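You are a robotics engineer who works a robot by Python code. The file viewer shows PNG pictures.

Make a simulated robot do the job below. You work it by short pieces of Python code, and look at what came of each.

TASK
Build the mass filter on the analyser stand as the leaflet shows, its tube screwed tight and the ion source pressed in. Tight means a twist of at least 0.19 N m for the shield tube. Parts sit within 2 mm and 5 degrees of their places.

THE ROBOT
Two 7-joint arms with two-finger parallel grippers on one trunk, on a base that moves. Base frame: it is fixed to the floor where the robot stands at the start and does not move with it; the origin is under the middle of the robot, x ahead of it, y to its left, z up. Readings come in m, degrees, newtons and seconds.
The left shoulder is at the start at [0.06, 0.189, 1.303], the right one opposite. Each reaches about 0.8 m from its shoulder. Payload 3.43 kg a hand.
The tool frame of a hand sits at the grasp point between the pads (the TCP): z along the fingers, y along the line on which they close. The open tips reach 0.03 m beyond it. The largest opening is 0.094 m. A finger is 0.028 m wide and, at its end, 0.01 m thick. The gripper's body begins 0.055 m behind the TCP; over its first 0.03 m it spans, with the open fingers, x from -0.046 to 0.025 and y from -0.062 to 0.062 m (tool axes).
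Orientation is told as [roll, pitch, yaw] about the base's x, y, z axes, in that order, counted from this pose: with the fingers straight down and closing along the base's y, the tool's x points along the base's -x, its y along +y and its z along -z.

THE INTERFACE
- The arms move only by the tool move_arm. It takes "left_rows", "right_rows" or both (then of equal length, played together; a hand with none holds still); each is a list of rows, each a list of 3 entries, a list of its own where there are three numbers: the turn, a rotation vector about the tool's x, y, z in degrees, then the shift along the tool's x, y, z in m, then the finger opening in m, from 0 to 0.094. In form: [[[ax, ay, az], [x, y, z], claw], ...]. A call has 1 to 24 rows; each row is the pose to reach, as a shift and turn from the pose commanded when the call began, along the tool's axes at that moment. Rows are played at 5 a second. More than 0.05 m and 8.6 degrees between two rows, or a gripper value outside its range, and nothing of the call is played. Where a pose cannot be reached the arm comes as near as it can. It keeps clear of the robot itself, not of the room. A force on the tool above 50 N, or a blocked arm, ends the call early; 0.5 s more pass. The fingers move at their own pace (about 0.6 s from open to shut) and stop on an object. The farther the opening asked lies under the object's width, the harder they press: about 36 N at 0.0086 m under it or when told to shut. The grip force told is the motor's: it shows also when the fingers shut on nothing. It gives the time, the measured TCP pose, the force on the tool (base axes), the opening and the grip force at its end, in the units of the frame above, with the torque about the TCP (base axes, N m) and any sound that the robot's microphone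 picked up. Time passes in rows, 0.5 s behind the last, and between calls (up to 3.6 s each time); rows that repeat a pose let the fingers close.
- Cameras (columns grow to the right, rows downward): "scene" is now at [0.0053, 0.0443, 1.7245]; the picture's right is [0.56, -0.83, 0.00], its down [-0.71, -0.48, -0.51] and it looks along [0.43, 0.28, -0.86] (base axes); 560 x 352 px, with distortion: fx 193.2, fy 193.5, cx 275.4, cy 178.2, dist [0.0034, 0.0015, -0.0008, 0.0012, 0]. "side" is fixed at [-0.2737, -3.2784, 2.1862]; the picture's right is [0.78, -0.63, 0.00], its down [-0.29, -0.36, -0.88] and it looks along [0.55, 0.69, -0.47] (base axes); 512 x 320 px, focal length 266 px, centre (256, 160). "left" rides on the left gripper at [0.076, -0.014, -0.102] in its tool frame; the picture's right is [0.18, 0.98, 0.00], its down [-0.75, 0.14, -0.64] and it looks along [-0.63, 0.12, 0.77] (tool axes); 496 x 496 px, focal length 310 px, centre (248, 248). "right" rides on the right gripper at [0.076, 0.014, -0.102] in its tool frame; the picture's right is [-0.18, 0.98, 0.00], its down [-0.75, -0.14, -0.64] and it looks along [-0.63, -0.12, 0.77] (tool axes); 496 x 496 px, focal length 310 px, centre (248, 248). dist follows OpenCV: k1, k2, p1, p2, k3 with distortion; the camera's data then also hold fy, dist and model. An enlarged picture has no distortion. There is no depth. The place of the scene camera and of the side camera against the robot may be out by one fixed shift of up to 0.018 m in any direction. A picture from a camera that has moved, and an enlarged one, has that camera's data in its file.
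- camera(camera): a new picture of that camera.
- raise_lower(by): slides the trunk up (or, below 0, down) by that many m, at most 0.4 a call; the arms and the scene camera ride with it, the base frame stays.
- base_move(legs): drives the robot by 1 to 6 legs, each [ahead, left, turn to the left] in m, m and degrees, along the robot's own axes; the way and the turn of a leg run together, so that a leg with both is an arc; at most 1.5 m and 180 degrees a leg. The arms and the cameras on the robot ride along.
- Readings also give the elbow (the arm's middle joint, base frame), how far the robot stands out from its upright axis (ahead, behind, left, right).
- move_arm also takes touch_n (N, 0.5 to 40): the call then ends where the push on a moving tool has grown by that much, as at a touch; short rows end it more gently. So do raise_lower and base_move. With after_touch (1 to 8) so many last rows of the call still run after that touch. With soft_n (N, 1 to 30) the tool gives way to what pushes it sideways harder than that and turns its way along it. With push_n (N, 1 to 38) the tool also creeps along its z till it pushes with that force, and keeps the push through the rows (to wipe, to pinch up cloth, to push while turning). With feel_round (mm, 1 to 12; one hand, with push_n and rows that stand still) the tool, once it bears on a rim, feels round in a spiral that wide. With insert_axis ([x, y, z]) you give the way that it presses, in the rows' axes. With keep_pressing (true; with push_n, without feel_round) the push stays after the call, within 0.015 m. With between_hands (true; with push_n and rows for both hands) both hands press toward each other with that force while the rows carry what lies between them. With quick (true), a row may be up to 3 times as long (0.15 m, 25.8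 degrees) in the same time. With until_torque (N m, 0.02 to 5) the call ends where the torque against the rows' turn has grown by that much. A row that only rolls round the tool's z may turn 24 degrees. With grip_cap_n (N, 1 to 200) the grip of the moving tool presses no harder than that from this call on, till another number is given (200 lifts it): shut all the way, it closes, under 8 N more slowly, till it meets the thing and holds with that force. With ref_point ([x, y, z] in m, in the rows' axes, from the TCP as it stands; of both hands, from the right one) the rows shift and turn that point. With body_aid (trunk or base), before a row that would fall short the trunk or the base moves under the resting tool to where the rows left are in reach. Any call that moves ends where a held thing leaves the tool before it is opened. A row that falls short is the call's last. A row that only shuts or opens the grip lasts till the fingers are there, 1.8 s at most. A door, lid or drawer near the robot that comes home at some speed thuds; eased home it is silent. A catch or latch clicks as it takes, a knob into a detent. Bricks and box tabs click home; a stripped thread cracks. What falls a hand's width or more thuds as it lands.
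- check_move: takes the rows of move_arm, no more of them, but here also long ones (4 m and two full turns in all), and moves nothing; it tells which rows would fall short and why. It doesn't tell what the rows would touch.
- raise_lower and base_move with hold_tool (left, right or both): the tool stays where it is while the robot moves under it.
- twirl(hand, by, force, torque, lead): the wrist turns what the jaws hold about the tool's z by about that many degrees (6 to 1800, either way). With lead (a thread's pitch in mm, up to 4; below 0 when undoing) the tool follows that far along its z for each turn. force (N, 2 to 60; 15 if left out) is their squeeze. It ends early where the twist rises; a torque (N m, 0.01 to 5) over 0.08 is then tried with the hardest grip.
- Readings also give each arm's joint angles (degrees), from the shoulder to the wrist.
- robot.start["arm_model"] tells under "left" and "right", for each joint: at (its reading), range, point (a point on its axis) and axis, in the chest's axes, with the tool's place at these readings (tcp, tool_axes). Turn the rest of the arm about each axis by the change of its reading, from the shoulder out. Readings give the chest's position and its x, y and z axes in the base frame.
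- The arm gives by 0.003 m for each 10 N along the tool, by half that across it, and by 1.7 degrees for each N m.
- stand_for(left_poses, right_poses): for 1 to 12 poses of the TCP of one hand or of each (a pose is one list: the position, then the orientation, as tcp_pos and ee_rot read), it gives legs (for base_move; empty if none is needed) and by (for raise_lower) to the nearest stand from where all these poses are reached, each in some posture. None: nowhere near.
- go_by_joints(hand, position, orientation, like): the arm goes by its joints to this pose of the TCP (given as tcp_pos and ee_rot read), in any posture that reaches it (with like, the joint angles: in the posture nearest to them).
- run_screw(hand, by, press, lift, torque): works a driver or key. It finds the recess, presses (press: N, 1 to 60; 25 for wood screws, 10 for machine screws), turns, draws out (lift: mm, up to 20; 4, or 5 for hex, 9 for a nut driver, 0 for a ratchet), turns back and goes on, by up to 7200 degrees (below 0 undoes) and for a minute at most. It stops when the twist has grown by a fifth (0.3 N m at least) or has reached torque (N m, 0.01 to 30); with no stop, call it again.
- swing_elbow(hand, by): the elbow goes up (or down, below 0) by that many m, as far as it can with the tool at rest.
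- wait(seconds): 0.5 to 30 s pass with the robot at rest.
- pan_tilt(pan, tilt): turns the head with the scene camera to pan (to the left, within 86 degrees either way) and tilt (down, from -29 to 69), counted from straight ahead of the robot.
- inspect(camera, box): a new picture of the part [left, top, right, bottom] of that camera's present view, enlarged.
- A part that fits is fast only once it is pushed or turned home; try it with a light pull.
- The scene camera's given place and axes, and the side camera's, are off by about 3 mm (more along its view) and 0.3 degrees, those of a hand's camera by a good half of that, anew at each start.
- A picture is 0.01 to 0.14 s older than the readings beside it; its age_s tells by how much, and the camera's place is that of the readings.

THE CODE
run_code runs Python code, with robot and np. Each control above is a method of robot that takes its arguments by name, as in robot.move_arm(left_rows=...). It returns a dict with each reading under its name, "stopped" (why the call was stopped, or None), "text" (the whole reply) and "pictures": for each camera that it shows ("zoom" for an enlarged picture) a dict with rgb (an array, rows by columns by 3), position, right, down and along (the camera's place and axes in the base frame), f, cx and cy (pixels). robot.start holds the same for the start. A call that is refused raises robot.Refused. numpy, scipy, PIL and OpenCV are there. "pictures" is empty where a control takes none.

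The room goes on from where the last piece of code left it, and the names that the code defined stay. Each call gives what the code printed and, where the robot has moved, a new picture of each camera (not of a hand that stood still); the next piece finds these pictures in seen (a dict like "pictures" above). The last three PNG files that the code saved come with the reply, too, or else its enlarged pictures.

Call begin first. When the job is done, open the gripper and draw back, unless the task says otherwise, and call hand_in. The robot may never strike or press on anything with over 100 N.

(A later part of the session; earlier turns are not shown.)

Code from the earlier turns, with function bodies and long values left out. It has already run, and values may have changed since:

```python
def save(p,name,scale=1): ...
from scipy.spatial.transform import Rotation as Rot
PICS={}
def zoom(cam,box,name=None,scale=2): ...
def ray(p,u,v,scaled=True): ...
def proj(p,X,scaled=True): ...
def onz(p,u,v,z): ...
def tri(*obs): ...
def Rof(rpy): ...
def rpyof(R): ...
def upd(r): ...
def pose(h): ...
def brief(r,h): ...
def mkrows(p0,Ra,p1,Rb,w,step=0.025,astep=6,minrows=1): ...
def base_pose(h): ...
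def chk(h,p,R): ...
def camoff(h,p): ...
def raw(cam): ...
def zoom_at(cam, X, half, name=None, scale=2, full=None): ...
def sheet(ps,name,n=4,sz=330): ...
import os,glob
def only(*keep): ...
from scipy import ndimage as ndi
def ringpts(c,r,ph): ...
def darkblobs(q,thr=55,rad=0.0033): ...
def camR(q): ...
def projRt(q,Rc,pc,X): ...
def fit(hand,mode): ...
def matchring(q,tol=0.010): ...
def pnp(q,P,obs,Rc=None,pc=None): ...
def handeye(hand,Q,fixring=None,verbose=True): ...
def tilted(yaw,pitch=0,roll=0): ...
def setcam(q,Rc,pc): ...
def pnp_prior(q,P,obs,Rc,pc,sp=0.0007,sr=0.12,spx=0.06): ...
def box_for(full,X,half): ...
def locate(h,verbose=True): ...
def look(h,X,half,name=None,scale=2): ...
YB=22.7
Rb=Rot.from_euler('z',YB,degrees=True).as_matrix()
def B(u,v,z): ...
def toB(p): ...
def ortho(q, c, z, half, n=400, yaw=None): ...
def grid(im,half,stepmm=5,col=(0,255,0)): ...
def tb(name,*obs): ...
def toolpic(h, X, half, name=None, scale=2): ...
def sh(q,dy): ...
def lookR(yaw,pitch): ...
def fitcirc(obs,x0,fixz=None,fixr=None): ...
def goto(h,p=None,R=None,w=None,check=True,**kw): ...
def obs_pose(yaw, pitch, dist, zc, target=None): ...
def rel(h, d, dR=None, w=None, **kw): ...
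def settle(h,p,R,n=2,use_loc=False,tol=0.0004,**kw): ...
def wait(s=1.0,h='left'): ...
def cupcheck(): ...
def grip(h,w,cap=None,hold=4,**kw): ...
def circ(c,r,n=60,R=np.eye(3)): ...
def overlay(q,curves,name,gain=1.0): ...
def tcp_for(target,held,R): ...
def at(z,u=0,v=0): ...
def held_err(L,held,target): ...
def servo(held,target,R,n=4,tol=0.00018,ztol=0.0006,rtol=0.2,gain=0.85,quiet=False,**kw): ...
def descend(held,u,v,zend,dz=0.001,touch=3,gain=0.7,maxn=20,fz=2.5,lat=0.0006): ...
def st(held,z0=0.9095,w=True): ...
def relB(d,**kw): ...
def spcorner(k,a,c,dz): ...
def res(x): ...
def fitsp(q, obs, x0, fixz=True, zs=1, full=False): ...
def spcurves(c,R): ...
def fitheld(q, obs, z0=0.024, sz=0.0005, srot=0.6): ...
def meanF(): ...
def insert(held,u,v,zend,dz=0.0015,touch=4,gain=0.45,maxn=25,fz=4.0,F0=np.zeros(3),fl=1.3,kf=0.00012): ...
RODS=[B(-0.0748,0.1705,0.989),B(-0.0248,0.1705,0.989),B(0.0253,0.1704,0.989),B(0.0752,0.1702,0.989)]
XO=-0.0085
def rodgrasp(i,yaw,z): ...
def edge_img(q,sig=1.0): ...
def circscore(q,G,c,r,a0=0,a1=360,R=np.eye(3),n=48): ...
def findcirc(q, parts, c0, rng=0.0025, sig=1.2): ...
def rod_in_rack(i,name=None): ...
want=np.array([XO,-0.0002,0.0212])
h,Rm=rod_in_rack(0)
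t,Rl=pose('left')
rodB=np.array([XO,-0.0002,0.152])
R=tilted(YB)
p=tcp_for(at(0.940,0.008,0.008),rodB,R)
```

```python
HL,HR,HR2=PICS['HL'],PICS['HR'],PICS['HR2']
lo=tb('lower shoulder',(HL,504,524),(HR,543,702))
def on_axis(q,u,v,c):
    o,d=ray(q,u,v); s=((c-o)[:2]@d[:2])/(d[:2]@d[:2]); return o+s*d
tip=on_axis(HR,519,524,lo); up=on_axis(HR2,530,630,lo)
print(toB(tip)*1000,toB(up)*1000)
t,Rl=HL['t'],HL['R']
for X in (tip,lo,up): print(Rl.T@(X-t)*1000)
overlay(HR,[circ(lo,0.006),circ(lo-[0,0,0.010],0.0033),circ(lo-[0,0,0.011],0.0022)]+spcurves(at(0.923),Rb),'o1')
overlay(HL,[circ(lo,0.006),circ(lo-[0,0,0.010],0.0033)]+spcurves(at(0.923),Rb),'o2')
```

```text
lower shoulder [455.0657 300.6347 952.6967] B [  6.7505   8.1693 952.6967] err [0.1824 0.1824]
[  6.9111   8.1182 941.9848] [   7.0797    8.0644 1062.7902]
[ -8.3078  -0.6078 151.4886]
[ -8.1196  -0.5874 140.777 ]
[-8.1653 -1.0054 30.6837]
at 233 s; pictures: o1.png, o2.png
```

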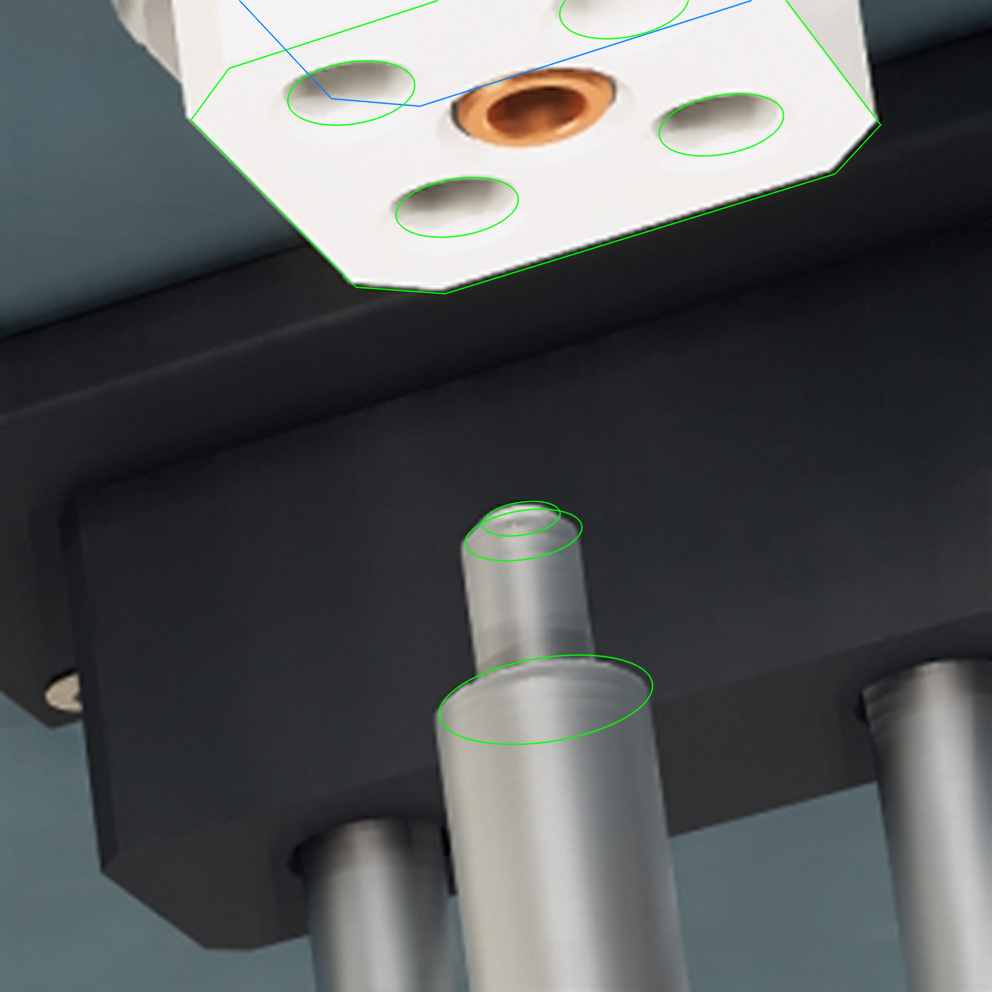

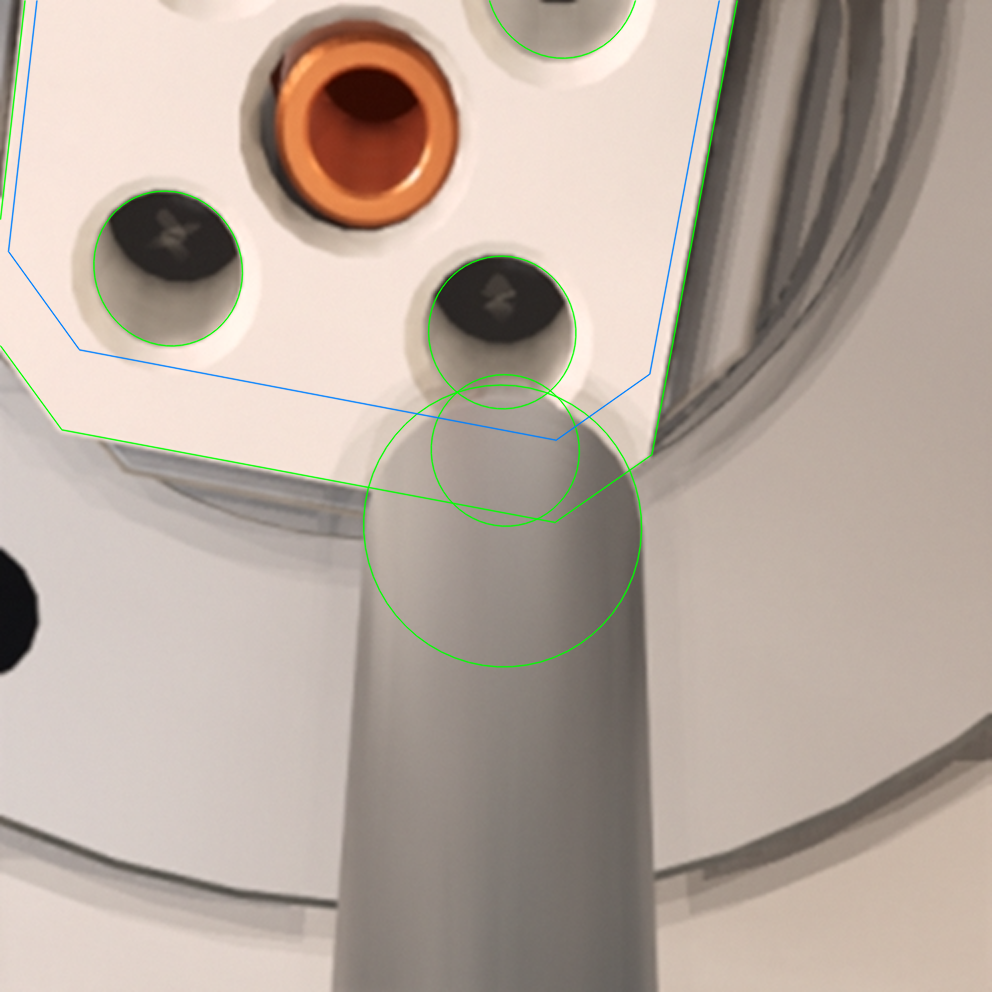

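```python
rodB=np.array([-0.00828,-0.0006,0.1516])
wait(1.0); F0=meanF(); print(F0)
L=servo(rodB,at(0.9275,0.008,0.008),R,touch_n=3,rtol=0.5,tol=0.0005,gain=0.7,n=3)
L=insert(rodB,0.008,0.008,0.9105,F0=np.array([0,0,-0.9]),fz=3.0,fl=1.0,touch=3,maxn=20)
q=look('right',at(0.93,0.008,0.008),0.028,'HR')
q=look('right',at(1.03,0.008,0.008),0.028,'HR2')
```

```text
t=233.7 left p=[0.4475, 0.2979, 1.094] rot=[-0.2, 0.1, 22.8] F=[1.5, 1.1, -0.8] T=[0.01, 0.01, 0.01] w=0.0055 g=35.0 stop=None
[ 0.02  0.27 -0.84]
  n=7 err uvz [-1.0256  0.1871 14.422 ] rot [-0.169   0.0978 -0.0675] F [1.5, 1.1, -0.8]
  n=7 err uvz [-0.8535 -0.5426 -1.223 ] rot [-0.177   0.1154 -0.0726] F [-0.6, 0.8, -1.2]
  n=7 err uvz [-0.2617 -0.2977 -0.6968] rot [-0.1681  0.077  -0.0725] F [-0.5, 0.3, -1.1]
  n=7 err uvz [0.3555 0.0658 0.0607] rot [-0.1775  0.1157 -0.0672] F [-0.7, 0.2, -0.8]
  n=7 uvz [  8.36   8.07 927.56] rpy [-0.18  0.12 22.63] F [ 0.2 -0.2 -0.3]
  n=7 uvz [  8.8    8.34 927.08] rpy [-0.21  0.09 22.63] F [-0.2  0.1 -0.2]
  n=7 uvz [  7.65   8.45 926.02] rpy [-0.16  0.1  22.63] F [ 0.  -0.3 -0.4]
  n=7 uvz [  7.6    7.6  923.85] rpy [-0.18  0.13 22.63] F [ 0.3  0.2 -0.2]
  n=7 uvz [  7.29   7.74 922.18] rpy [-0.18  0.15 22.63] F [ 0.1 -0.1 -0.1]
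  n=7 uvz [  7.43   8.02 921.17] rpy [-0.21  0.1  22.63] F [0.2 0.1 0.1]
  n=7 uvz [  8.64   7.98 920.2 ] rpy [-0.06  0.03 22.6 ] F [-0.3  0.3  0.1]
  n=7 uvz [  8.58   8.24 918.49] rpy [-0.07 -0.1  22.61] F [-0.4  0.1 -0.2]
  n=7 uvz [  8.72   8.34 916.72] rpy [-0.1  -0.02 22.61] F [-0.4  0.1 -0. ]
  n=7 uvz [  8.58   8.38 915.86] rpy [-0.07 -0.12 22.61] F [-0.   0.2 -0.2]
  n=7 uvz [  7.83   8.41 913.8 ] rpy [-0.07 -0.17 22.61] F [-0.   0.1  0. ]
  n=7 uvz [  8.13   8.5  913.06] rpy [-0.11 -0.09 22.61] F [-0.  -0.3 -0.4]
  touch
  n=7 uvz [  8.12   7.78 911.76] rpy [-0.14 -0.12 22.6 ] F [-0.2 -0.3  1.6]
  n=7 uvz [  8.15   7.77 911.79] rpy [-0.1  -0.14 22.61] F [-0.1 -0.5  1.7]
  touch
  n=7 uvz [  8.28   7.33 911.75] rpy [-0.08 -0.05 22.61] F [-0.3  0.1  1.2]
  n=7 uvz [  8.35   7.39 911.76] rpy [-0.1  -0.08 22.61] F [-0.4  0.2  1.2]
  touch
  n=7 uvz [  8.48   7.7  911.79] rpy [-0.09 -0.07 22.61] F [-0.6 -0.5  1.1]
  n=7 uvz [  8.14   7.97 911.74] rpy [ 0.02 -0.23 22.61] F [0.5 0.  0.9]
  touch
  n=7 uvz [  8.15   7.92 911.74] rpy [-0.12 -0.07 22.6 ] F [-0.3 -0.6  1. ]
  n=7 uvz [  8.27   7.95 911.74] rpy [-0.1  -0.06 22.61] F [-0.5  0.   3.6]
 loc right: n=6 e=0.023
at 269 s; pictures: scene, left, side, HR.png, HR2.png
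```

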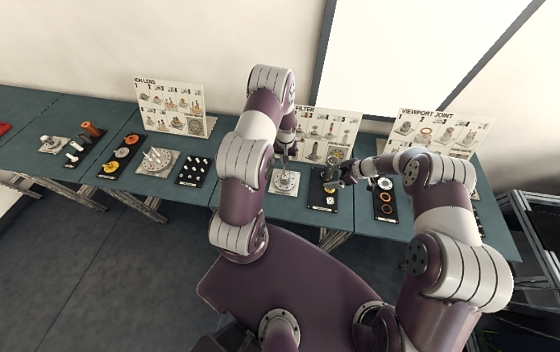

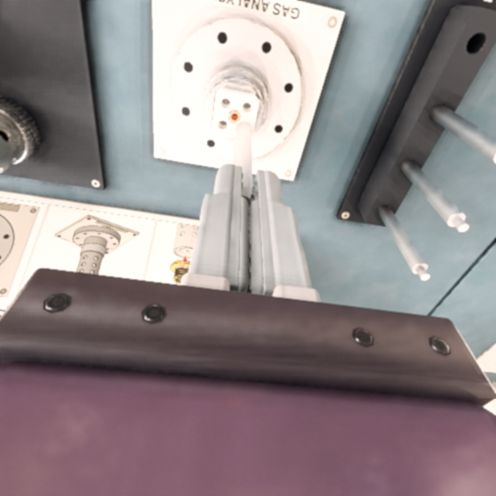

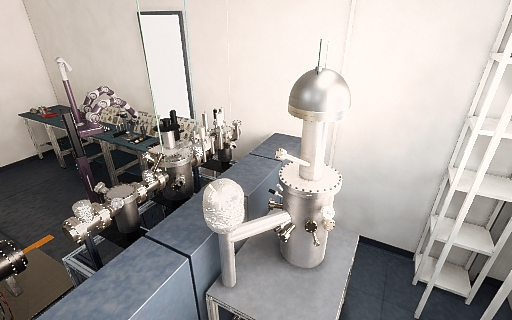

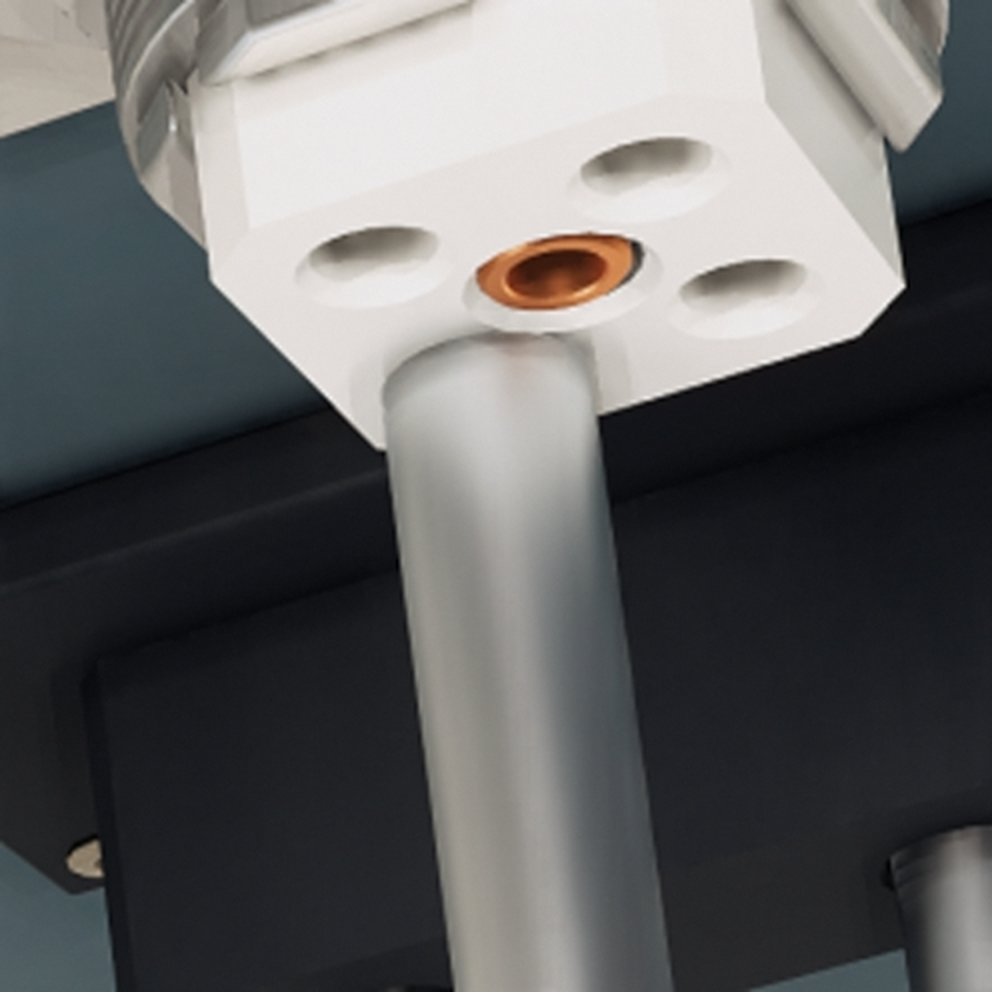

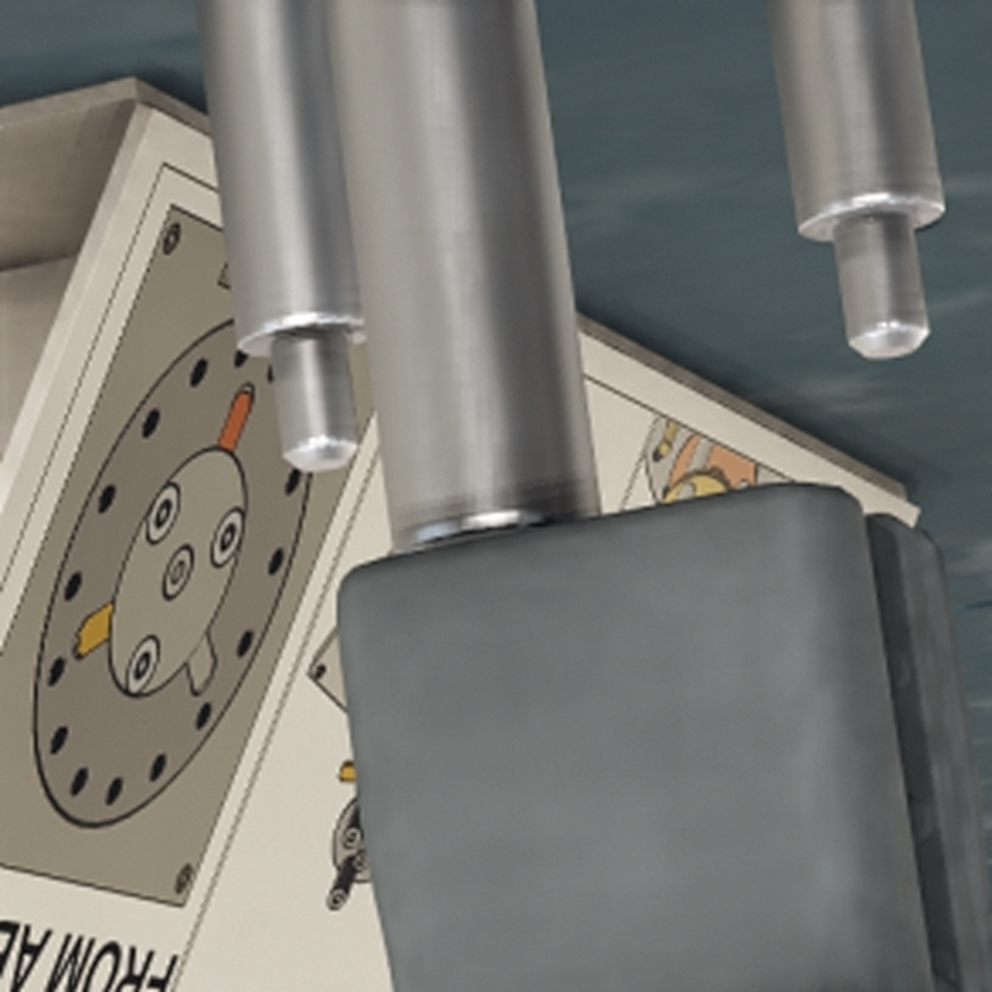

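```python
def release_rod():
    r=relB([0,0,0.6],step=0.0005,hold=2,verbose=False); st(rodB,w=False)
    r=grip('left',0.018,hold=5)
    r=relB([0,0,22],step=0.003,hold=3,touch_n=3)
HOLES=[(0.008,0.008),(-0.008,0.008),(0.008,-0.008),(-0.008,-0.008)]
def check_rods(n,name='P1'):
    q=look('left',at(1.038),0.025,name); cs=[]
    for u,v in HOLES[:n]:
        c,s=findcirc(q,[(-0.010,0.006,0,360),(0,0.0033,0,360)],at(1.043,u,v),rng=0.002)
        print('  rod top',toB(c)*1000,'score %.1f'%s); cs+=[circ(c,0.0033),circ(c-[0,0,0.01],0.006)]
    overlay(q,cs,name)
    q=look('right',at(0.985),0.075,name+'r')
release_rod()
r=grip('left',0.05,hold=3)
check_rods(1)
```

```text
n=7 held uvz [  8.31   7.97 911.72] rpy [-0.1  -0.08 22.6 ] F [-0.7 -0.2  2.9] T [-0.03  0.05  0.  ] w 0.0055
t=271.5 left p=[0.4483, 0.2994, 1.0612] rot=[0.0, -0.1, 22.6] F=[-1.1, 0.8, -0.2] T=[0.05, -0.04, -0.04] w=0.0172 g=0.0 stop=None
t=273.9 left p=[0.4481, 0.2985, 1.0846] rot=[0.0, -0.1, 22.6] F=[-0.1, 0.4, -0.1] T=[0.04, -0.03, 0.01] w=0.0172 g=0.2 stop=None
t=274.9 left p=[0.4484, 0.2989, 1.0845] rot=[-0.1, 0.0, 22.6] F=[-0.5, 0.3, 0.1] T=[0.0, 0.0, -0.03] w=0.0505 g=0.0 stop=None
 loc left: n=7 e=0.017 tcp=[ 448.4588  298.7383 1084.4349] rpy=[-0.1161  0.1001 22.5972] (read [ 448.4  298.9 1084.5])
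  rod top [   7.8496    8.2364 1043.    ] score 10.4
 loc right: n=6 e=0.019
at 275 s; pictures: scene, left, side, P1.png, P1r.png
```

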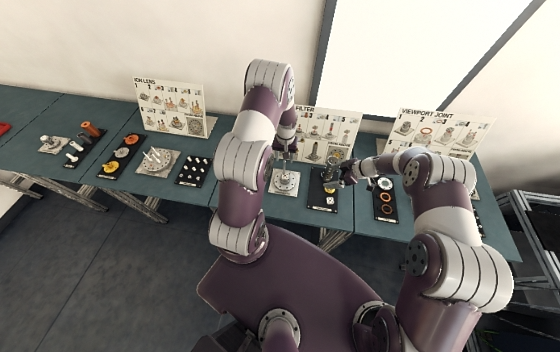

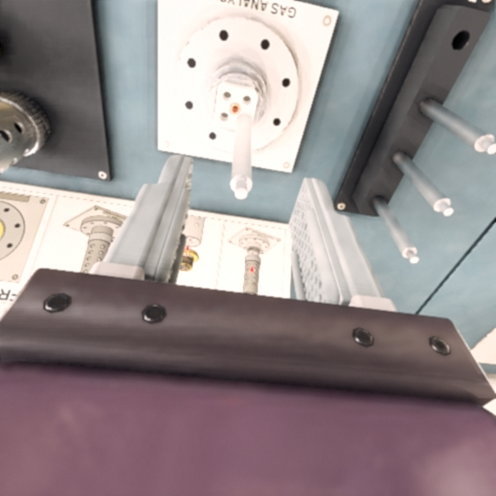

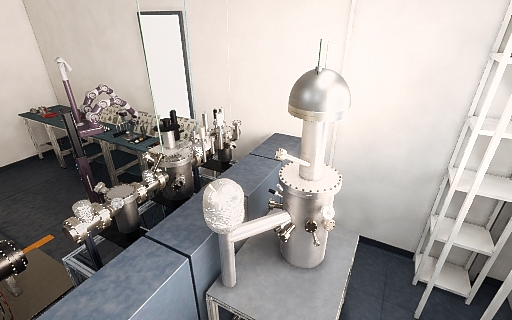

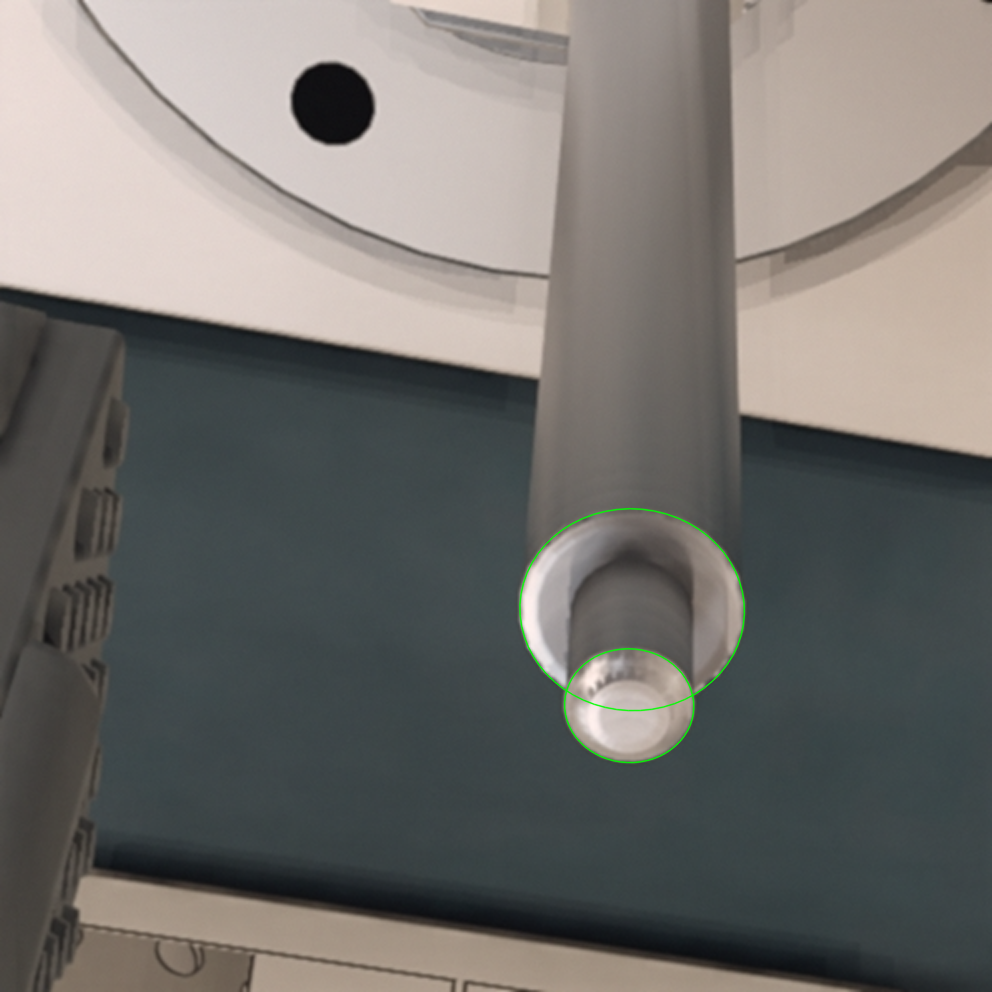

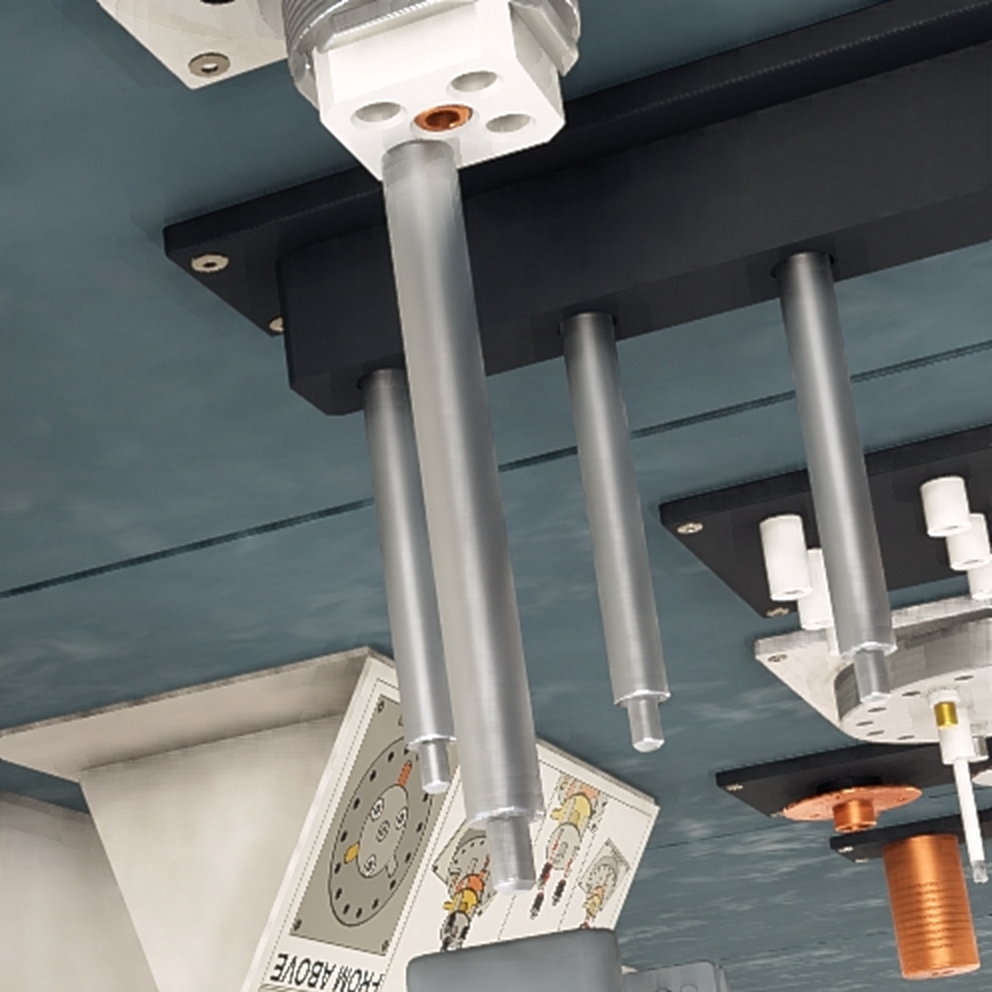

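```python
for i in range(4): RODS[i][2]=0.9895
def pick_rod(i,yaw=0):
    p,R=rodgrasp(i,yaw,1.09); r=goto('left',p,R,w=0.018)
    p,R=rodgrasp(i,yaw,1.031); r=goto('left',p,R,hold=3,step=0.008,touch_n=3); assert not r['stopped']
    h,Rm=rod_in_rack(i); want=np.array([XO,-0.0003,0.0212])
    assert np.linalg.norm((h-want)[:2])<0.0035
    er=Rot.from_matrix(R@Rm.T).as_rotvec(degrees=True); er=er*0.7 if np.linalg.norm(er)>0.35 else er*0
    r=rel('left',Rm@(h-want)+[0,0,0.001],dR=er,touch_n=3,step=0.004,hold=3); assert not r['stopped']
    for k in range(3):
        h,Rm=rod_in_rack(i,'G%d'%i); e=h-want
        if abs(e[0])<0.0006 and abs(e[1])<0.0005 and abs(e[2])<0.0006: break
        r=rel('left',Rm@e*0.65,touch_n=3,step=0.002,hold=3)
    else: h,Rm=rod_in_rack(i,'G%d'%i)
    assert np.linalg.norm(h-want)<0.0016
    r=grip('left',0.0,cap=30,hold=6); assert 0.004<r['left_width']<0.007
    r=rel('left',[0,0,0.045],step=0.003,touch_n=6,hold=1); assert not r['stopped']
    r=rel('left',[0,0,0.042],step=0.01)
    return h
def measure_rod(guess,name='H'):
    # lower shoulder and pin, from both hand cameras
    L=locate('left'); lo=L['t']+L['R']@(guess-[0,0,0.011])
    A=look('left',lo,0.022,name+'L'); Bq=look('right',lo-[0,0,0.004],0.028,name+'R')
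    GA,GB=edge_img(A,1.2),edge_img(Bq,1.2)
    def sil(q,G,c,r,z0,z1):
        v=c-q['position']; n=np.array([-v[1],v[0],0]); n/=np.linalg.norm(n); s=0
        for sg in (-1,1):
            P=c+sg*r*n+np.linspace(z0,z1,14)[:,None]*np.array([0,0,1.]); uv=proj(q,P,False)-0.5; t=uv[-1]-uv[0]; t/=np.linalg.norm(t); a=0
            for k in range(3):
                gx=ndi.map_coordinates(G[0][...,k],[uv[:,1],uv[:,0]],order=1); gy=ndi.map_coordinates(G[1][...,k],[uv[:,1],uv[:,0]],order=1); a=a+(gx*t[1]-gy*t[0])**2
            s+=np.mean(a**0.25)/2
        return s
    best=lo.copy()
    for stp,rg in ((0.00015,0.003),(0.00003,0.00018)):
        g=np.arange(-rg,rg+1e-9,stp)
        s,dx,dy=max((sil(A,GA,best+[dx,dy,0],0.006,0.002,0.025)+sil(Bq,GB,best+[dx,dy,0],0.006,0.001,0.012)*0.5+sil(Bq,GB,best+[dx,dy,0],0.0033,-0.009,-0.003)*0.5,dx,dy) for dx in g for dy in g)
        best=best+[dx,dy,0]
    cs=[circ(best,0.006),circ(best-[0,0,0.010],0.0033)]
    a=overlay(A,cs,name+'L'); b=overlay(Bq,cs,name+'R'); sheet([a,b],name+'.png',2,660)
    os.remove(name+'L.png'); os.remove(name+'R.png')
    tipT=L['R'].T@(best-[0,0,0.011]-L['t']); print('  tip in tool',tipT*1000,'guess',guess*1000,'score',s,'tip uvz',toB(best-[0,0,0.011])*1000)
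    return tipT
h=pick_rod(1)
guess=np.array([h[0],-0.0005,h[2]+0.1305])
R=tilted(YB)
r=goto('left',tcp_for(at(0.945,-0.045,0.06),guess,R),R,step=0.012)
r=goto('left',tcp_for(at(0.940,-0.022,0.008),guess,R),R,step=0.008,hold=3)
rodB=measure_rod(guess)
```

```text
t=276.9 left p=[0.356, 0.4339, 1.0891] rot=[0.0, -0.1, 22.7] F=[0.4, -0.1, -0.8] T=[-0.05, 0.01, -0.01] w=0.0181 g=0.0 stop=None
t=280.2 left p=[0.3566, 0.4343, 1.0311] rot=[0.0, -0.1, 22.7] F=[-0.3, 0.0, -0.1] T=[-0.01, 0.04, -0.02] w=0.0181 g=0.1 stop=None
 loc left: n=4 e=0.045 tcp=[ 356.3027  435.3099 1030.7233] rpy=[ 0.0022 -0.0455 22.6025] (read [ 356.6  434.3 1031.1])
  pin (top of its cylinder) in tool [-7.7084 -0.2503 41.2294] score 13.569545090179442 world err [ 0.23 -0.16  0.  ]
t=281.9 left p=[0.3555, 0.4344, 1.0111] rot=[0.0, -0.1, 22.7] F=[-0.1, 0.5, 0.0] T=[0.0, 0.0, 0.01] w=0.0181 g=0.0 stop=None
 loc left: n=4 e=0.032 tcp=[ 355.3788  435.3718 1011.2803] rpy=[-0.0048 -0.0621 22.6226] (read [ 355.5  434.4 1011.1])
  pin (top of its cylinder) in tool [-8.5187 -0.6506 21.7896] score 9.973551518897162 world err [ 0.2  -0.16  0.  ]
t=283.7 left p=[0.356, 0.4344, 1.0109] rot=[-0.1, 0.0, 22.7] F=[0.7, 0.3, 0.3] T=[0.03, -0.06, -0.05] w=0.0054 g=30.9 stop=None
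t=287.3 left p=[0.3553, 0.4357, 1.0565] rot=[-0.1, 0.1, 22.6] F=[0.4, 0.5, -1.0] T=[0.0, 0.01, 0.0] w=0.0054 g=30.6 stop=None
t=288.7 left p=[0.3566, 0.4341, 1.0997] rot=[0.0, 0.1, 22.6] F=[-0.1, 0.1, -0.3] T=[0.0, -0.01, 0.01] w=0.0054 g=30.9 stop=None
t=291.1 left p=[0.3807, 0.3254, 1.0967] rot=[0.0, 0.1, 22.5] F=[0.4, -0.4, -0.5] T=[0.02, 0.02, 0.01] w=0.0054 g=30.9 stop=None
t=293.4 left p=[0.4213, 0.2857, 1.0919] rot=[-0.1, 0.1, 22.6] F=[0.1, 0.0, -1.5] T=[-0.03, 0.02, -0.03] w=0.0054 g=30.5 stop=None
 loc left: n=7 e=0.013 tcp=[ 421.4599  285.6573 1092.1983] rpy=[-0.082   0.0828 22.6507] (read [ 421.3  285.7 1091.9])
 loc right: n=6 e=0.014
  tip in tool [ -7.7201  -0.1769 152.2903] guess [ -8.5187  -0.5    152.2896] score 10.947270267901484 tip uvz [-22.5323   6.9193 939.8973]
at 293 s; pictures: scene, left, side, G1.png, H.png
```

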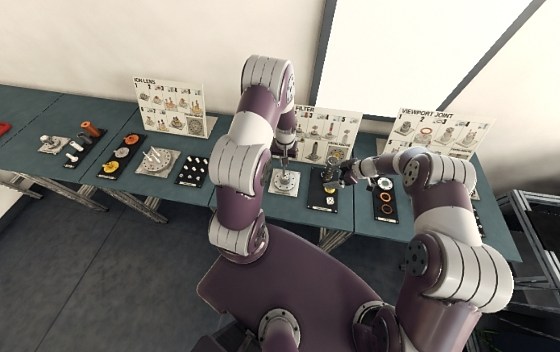

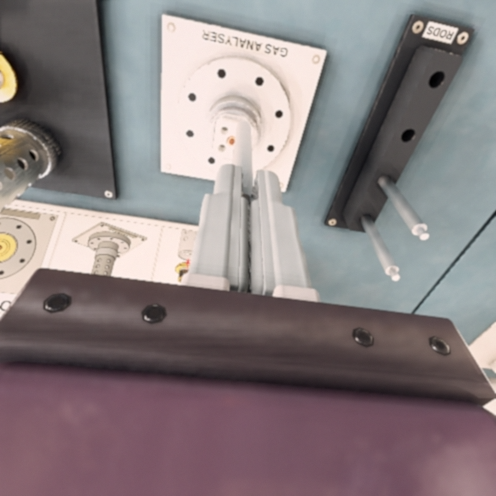

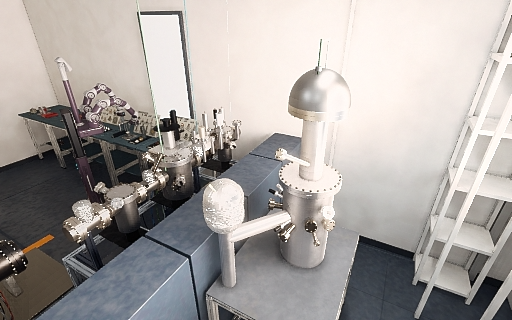

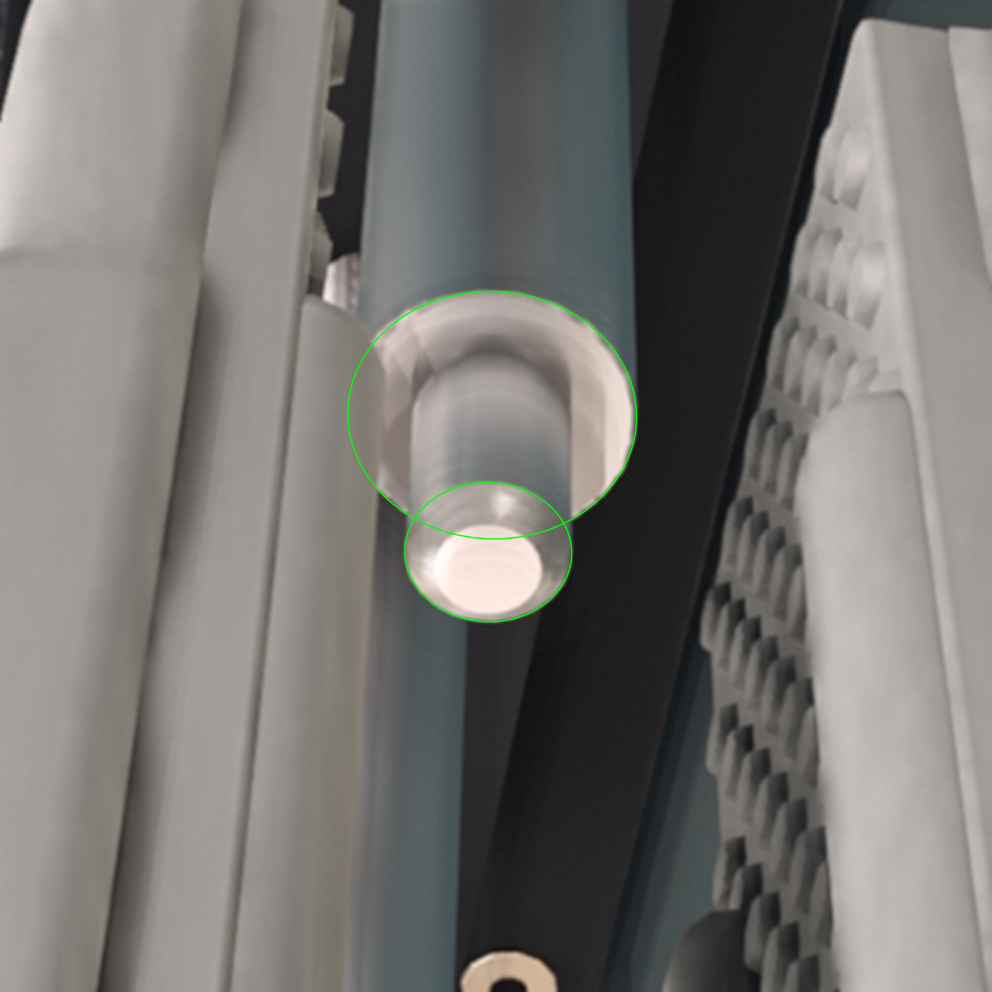

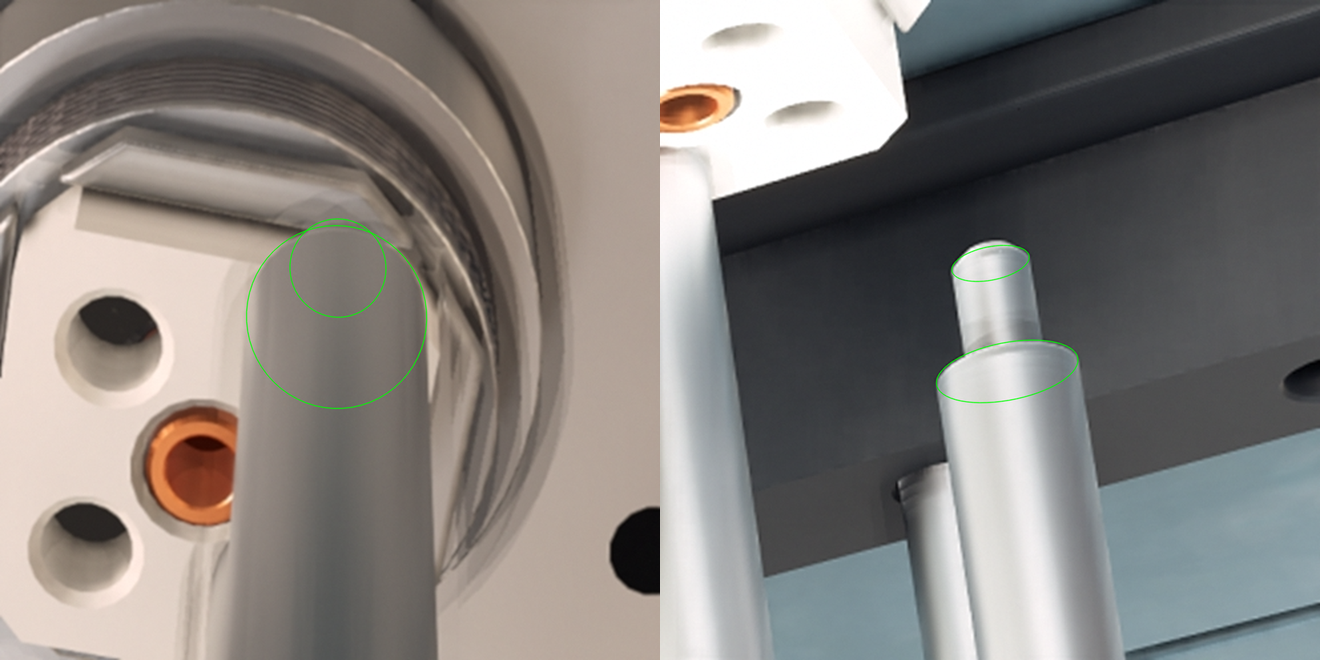

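```python
def insert_rod(k,R):
    u,v=HOLES[k]
    L=servo(rodB,at(0.932,u*1.2,v*1.2),R,touch_n=2.5,rtol=0.5,tol=0.0008,ztol=0.001,gain=0.8,n=2,step=0.003); assert L is not None
    L=servo(rodB,at(0.9275,u,v),R,touch_n=2.5,rtol=0.5,tol=0.0005,ztol=0.001,gain=0.65,n=3); assert L is not None
    last=None
    for i in range(22):
        L=locate('left',False); X=L['t']+L['R']@rodB; e=at(0.9105,u,v)-X; F=meanF()-[0,0,-1.0]
        print(f'  n={L["n"]} uvz',(toB(X)*1000).round(2),'rpy',rpyof(L['R']).round(2),'F',(F@Rb).round(1))
        if X[2]<0.9128 and (F[2]>1.0 or last): break
        if F[2]>5 or e[2]>-0.0002: break
        d=np.array([e[0]*0.45,e[1]*0.45,max(e[2],-0.0015 if F[2]<1.5 else -0.0005)])
        r=rel('left',d,hold=4,verbose=False,step=0.0006,touch_n=3,minrows=2); last=r['stopped']
        if r['stopped']: print('  touch'); upd(robot.wait(seconds=0.8))
    a=look('right',at(0.93,u,v),0.028); b=look('right',at(1.035,u,v),0.028); sheet([a,b],'I.png',2,660)
    return X
X=insert_rod(1,R)
```

```text
n=7 err uvz [-12.9323  -2.6807   7.8973] rot [-0.082   0.0828 -0.0493] F [0.1, 0.0, -1.5]
  n=7 err uvz [-0.0011  1.3069  0.4774] rot [-0.0674  0.1072 -0.0665] F [0.0, -0.6, -0.7]
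  n=7 err uvz [ 0.4931  0.1013 -0.1756] rot [-0.0735  0.1052 -0.0685] F [-0.5, 0.4, -0.9]
  n=7 err uvz [-1.1069  1.7013  4.3244] rot [-0.0735  0.1052 -0.0685] F [-0.5, 0.4, -0.9]
  n=7 err uvz [-0.6012  0.7078 -0.6169] rot [-0.0762  0.0499 -0.067 ] F [-0.7, -0.1, -1.2]
  n=7 err uvz [ 0.1235 -0.1053 -0.1063] rot [-0.0716  0.0886 -0.0638] F [0.0, 0.9, -1.5]
  n=7 uvz [ -7.88   7.89 927.39] rpy [-0.07  0.09 22.64] F [ 0.2 -0.  -0.3]
  n=7 uvz [ -7.73   7.15 925.51] rpy [-0.06  0.09 22.63] F [0.2 0.  0.2]
  n=7 uvz [ -6.69   8.61 924.19] rpy [-0.08  0.1  22.63] F [ 0.2 -0.2  0. ]
  n=7 uvz [ -8.15   8.16 923.22] rpy [-0.07  0.09 22.63] F [-0.2  0.1 -0.2]
  n=7 uvz [ -8.34   8.4  922.26] rpy [-0.07  0.09 22.63] F [0.2 0.3 0.1]
  n=7 uvz [ -8.69   8.46 920.87] rpy [-0.09  0.01 22.63] F [ 0.1 -0.2  0.1]
  n=7 uvz [ -8.99   7.66 919.38] rpy [-0.05  0.06 22.64] F [ 0.4  0.1 -0. ]
  n=7 uvz [ -8.92   8.07 916.93] rpy [-0.07  0.14 22.64] F [-0.2  0.  -0.4]
  n=7 uvz [ -8.49   7.64 915.69] rpy [-0.03  0.1  22.64] F [-0.2  0.2  0.1]
  n=7 uvz [ -8.24   7.76 915.24] rpy [-0.12  0.17 22.63] F [-0.2  0.4 -0.1]
  n=7 uvz [ -8.07   7.34 912.89] rpy [ 0.    0.09 22.65] F [0.1 0.1 0. ]
  n=7 uvz [ -8.58   7.95 911.71] rpy [-0.09  0.01 22.63] F [ 0.2 -0.2  1. ]
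  touch
  n=7 uvz [ -8.43   8.12 911.71] rpy [-0.07 -0.01 22.63] F [ 0. -0.  1.]
 loc right: n=6 e=0.018
at 318 s; pictures: scene, left, side, I.png
```

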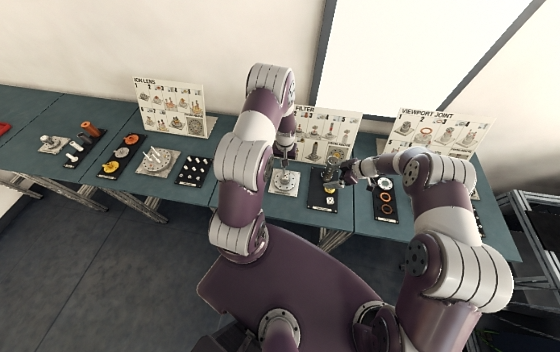

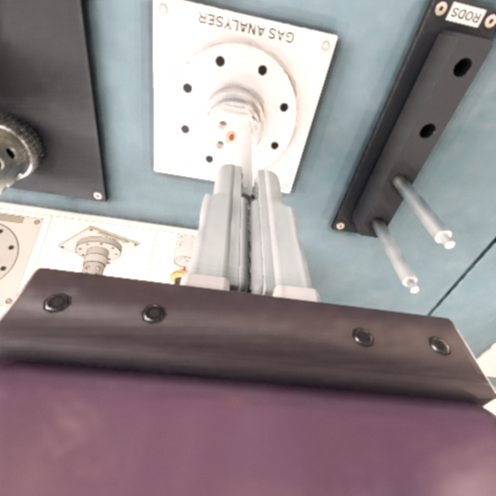

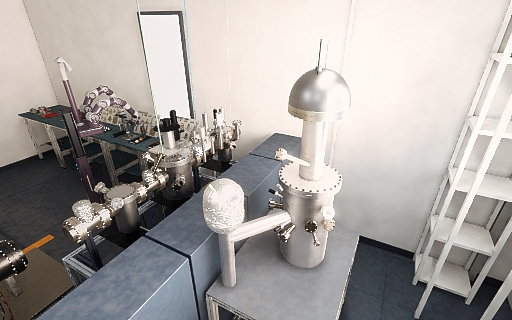

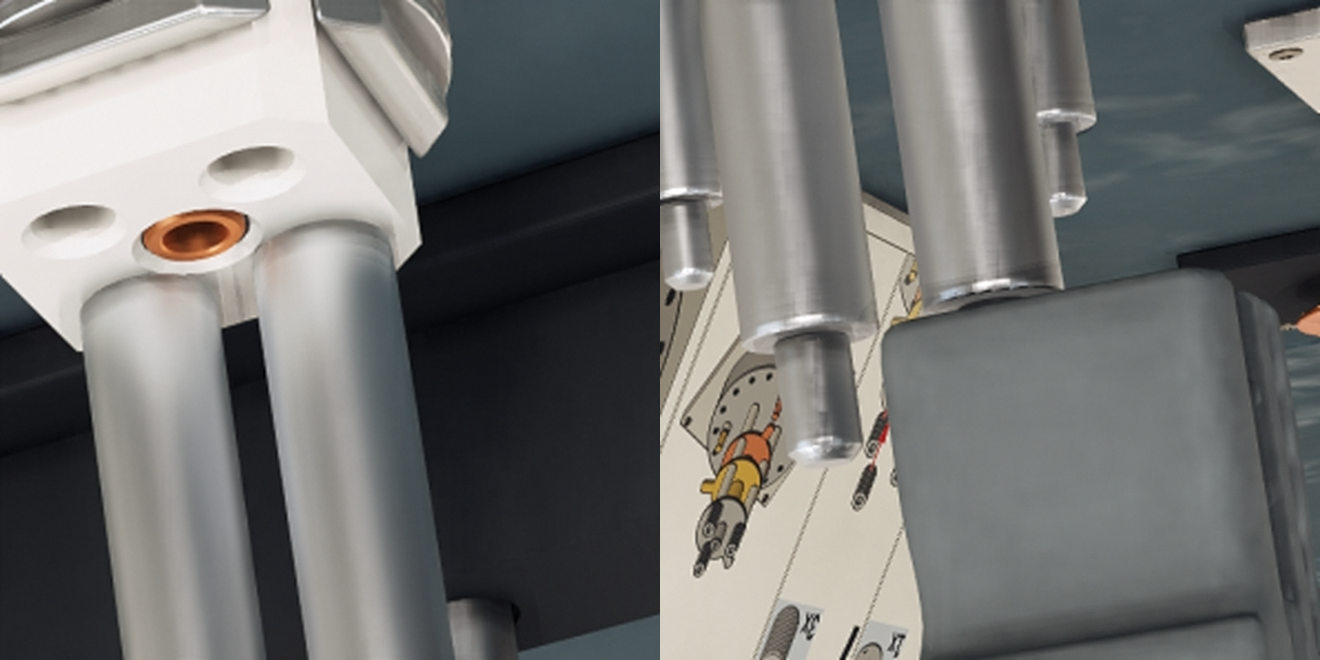

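```python
assert X[2]<0.9128
release_rod()
r=grip('left',0.04,hold=3)
check_rods(2)
h=pick_rod(2)
guess=np.array([h[0],-0.0005,h[2]+0.1305])
R=tilted(YB)
r=goto('left',tcp_for(at(0.95,-0.05,0.09),guess,R),R,step=0.012)
R=tilted(YB+45)
r=goto('left',tcp_for(at(0.95,-0.05,-0.03),guess,R),R,step=0.010,astep=4)
R=tilted(YB+90)
r=goto('left',tcp_for(at(0.942,0.008,-0.026),guess,R),R,step=0.008,astep=4,hold=3)
rodB=measure_rod(guess)
```

```text
n=7 held uvz [ -8.57   8.82 911.72] rpy [-0.03  0.11 22.63] F [0.1 0.3 0. ] T [ 0.02  0.03 -0.01] w 0.0054
t=320.2 left p=[0.434, 0.2928, 1.0649] rot=[-0.1, 0.2, 22.6] F=[1.0, 0.0, -0.5] T=[-0.03, -0.01, -0.01] w=0.0174 g=0.0 stop=None
t=322.6 left p=[0.4346, 0.293, 1.0856] rot=[-0.1, 0.2, 22.6] F=[-0.6, 0.2, 0.4] T=[0.0, -0.01, 0.0] w=0.0174 g=0.0 stop=None
t=323.6 left p=[0.435, 0.2925, 1.0853] rot=[-0.1, 0.1, 22.6] F=[-0.5, -0.2, -0.8] T=[-0.02, 0.0, 0.01] w=0.0406 g=0.1 stop=None
 loc left: n=7 e=0.017 tcp=[ 434.3757  292.7395 1085.6199] rpy=[-0.0772  0.0722 22.637 ] (read [ 435.   292.5 1085.3])
  rod top [   7.6211    8.2344 1043.    ] score 11.5
  rod top [  -8.2007    8.5826 1043.    ] score 10.4
 loc right: n=6 e=0.017
t=326.2 left p=[0.4031, 0.4559, 1.0916] rot=[0.0, 0.0, 22.6] F=[0.0, -0.8, 0.0] T=[-0.02, 0.0, 0.01] w=0.0185 g=0.1 stop=None
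t=329.3 left p=[0.4005, 0.455, 1.0325] rot=[0.0, 0.0, 22.6] F=[0.4, 0.3, -0.1] T=[0.01, -0.01, -0.02] w=0.0185 g=0.1 stop=None
 loc left: n=3 e=0.027 tcp=[ 401.8313  455.2872 1032.9574] rpy=[ 0.0148 -0.0579 22.6505] (read [ 400.5  455.  1032.5])
  pin (top of its cylinder) in tool [-7.8026 -1.2052 43.465 ] score 13.202854173306768 world err [-0.04 -0.25  0.  ]
t=331.3 left p=[0.4019, 0.4539, 1.01] rot=[0.0, 0.0, 22.6] F=[-0.3, 0.1, 0.7] T=[0.02, -0.02, -0.02] w=0.0185 g=0.0 stop=None
 loc left: n=0 e=0.000 tcp=[ 401.9  453.9 1010. ] rpy=[ 0.   0.  22.6] (read [ 401.9  453.9 1010. ])
  pin (top of its cylinder) in tool [-7.2742  0.4243 20.5   ] score 10.031287945971126 world err [-1.12 -0.37  0.  ]
t=332.3 left p=[0.4011, 0.4535, 1.011] rot=[0.0, 0.0, 22.6] F=[-0.1, 0.2, 0.3] T=[0.0, -0.01, -0.01] w=0.0185 g=0.0 stop=None
 loc left: n=0 e=0.000 tcp=[ 401.1  453.5 1011. ] rpy=[ 0.   0.  22.6] (read [ 401.1  453.5 1011. ])
  pin (top of its cylinder) in tool [-8.0027  0.3268 21.5   ] score 9.632189438311816 world err [-1.21 -0.58  0.  ]
t=333.3 left p=[0.4011, 0.4535, 1.011] rot=[0.0, 0.0, 22.6] F=[-0.4, -0.5, -0.2] T=[-0.01, -0.03, 0.01] w=0.0185 g=0.1 stop=None
 loc left: n=0 e=0.000 tcp=[ 401.1  453.5 1011. ] rpy=[ 0.   0.  22.6] (read [ 401.1  453.5 1011. ])
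  pin (top of its cylinder) in tool [-7.975   0.3384 21.5   ] score 10.193271507840095 world err [-1.24 -0.58  0.  ]
t=334.3 left p=[0.401, 0.4534, 1.0089] rot=[0.0, 0.0, 22.6] F=[-0.4, -0.6, 0.2] T=[0.02, 0.02, -0.01] w=0.0185 g=0.0 stop=None
 loc left: n=0 e=0.000 tcp=[ 401.   453.4 1008.9] rpy=[ 0.   0.  22.6] (read [ 401.   453.4 1008.9])
  pin (top of its cylinder) in tool [-7.7506 -0.3048 19.4   ] score 9.30349498629383 world err [-1.3  -1.36  0.  ]
Traceback (most recent call last):
  File "code65", line 6, in <module>
    h=pick_rod(2)
  File "code63", line 15, in pick_rod
    assert np.linalg.norm(h-want)<0.0016
           ^^^^^^^^^^^^^^^^^^^^^^^^^^^^^
AssertionError
at 334 s; pictures: scene, left, side, P1.png, P1r.png, G2.png
```

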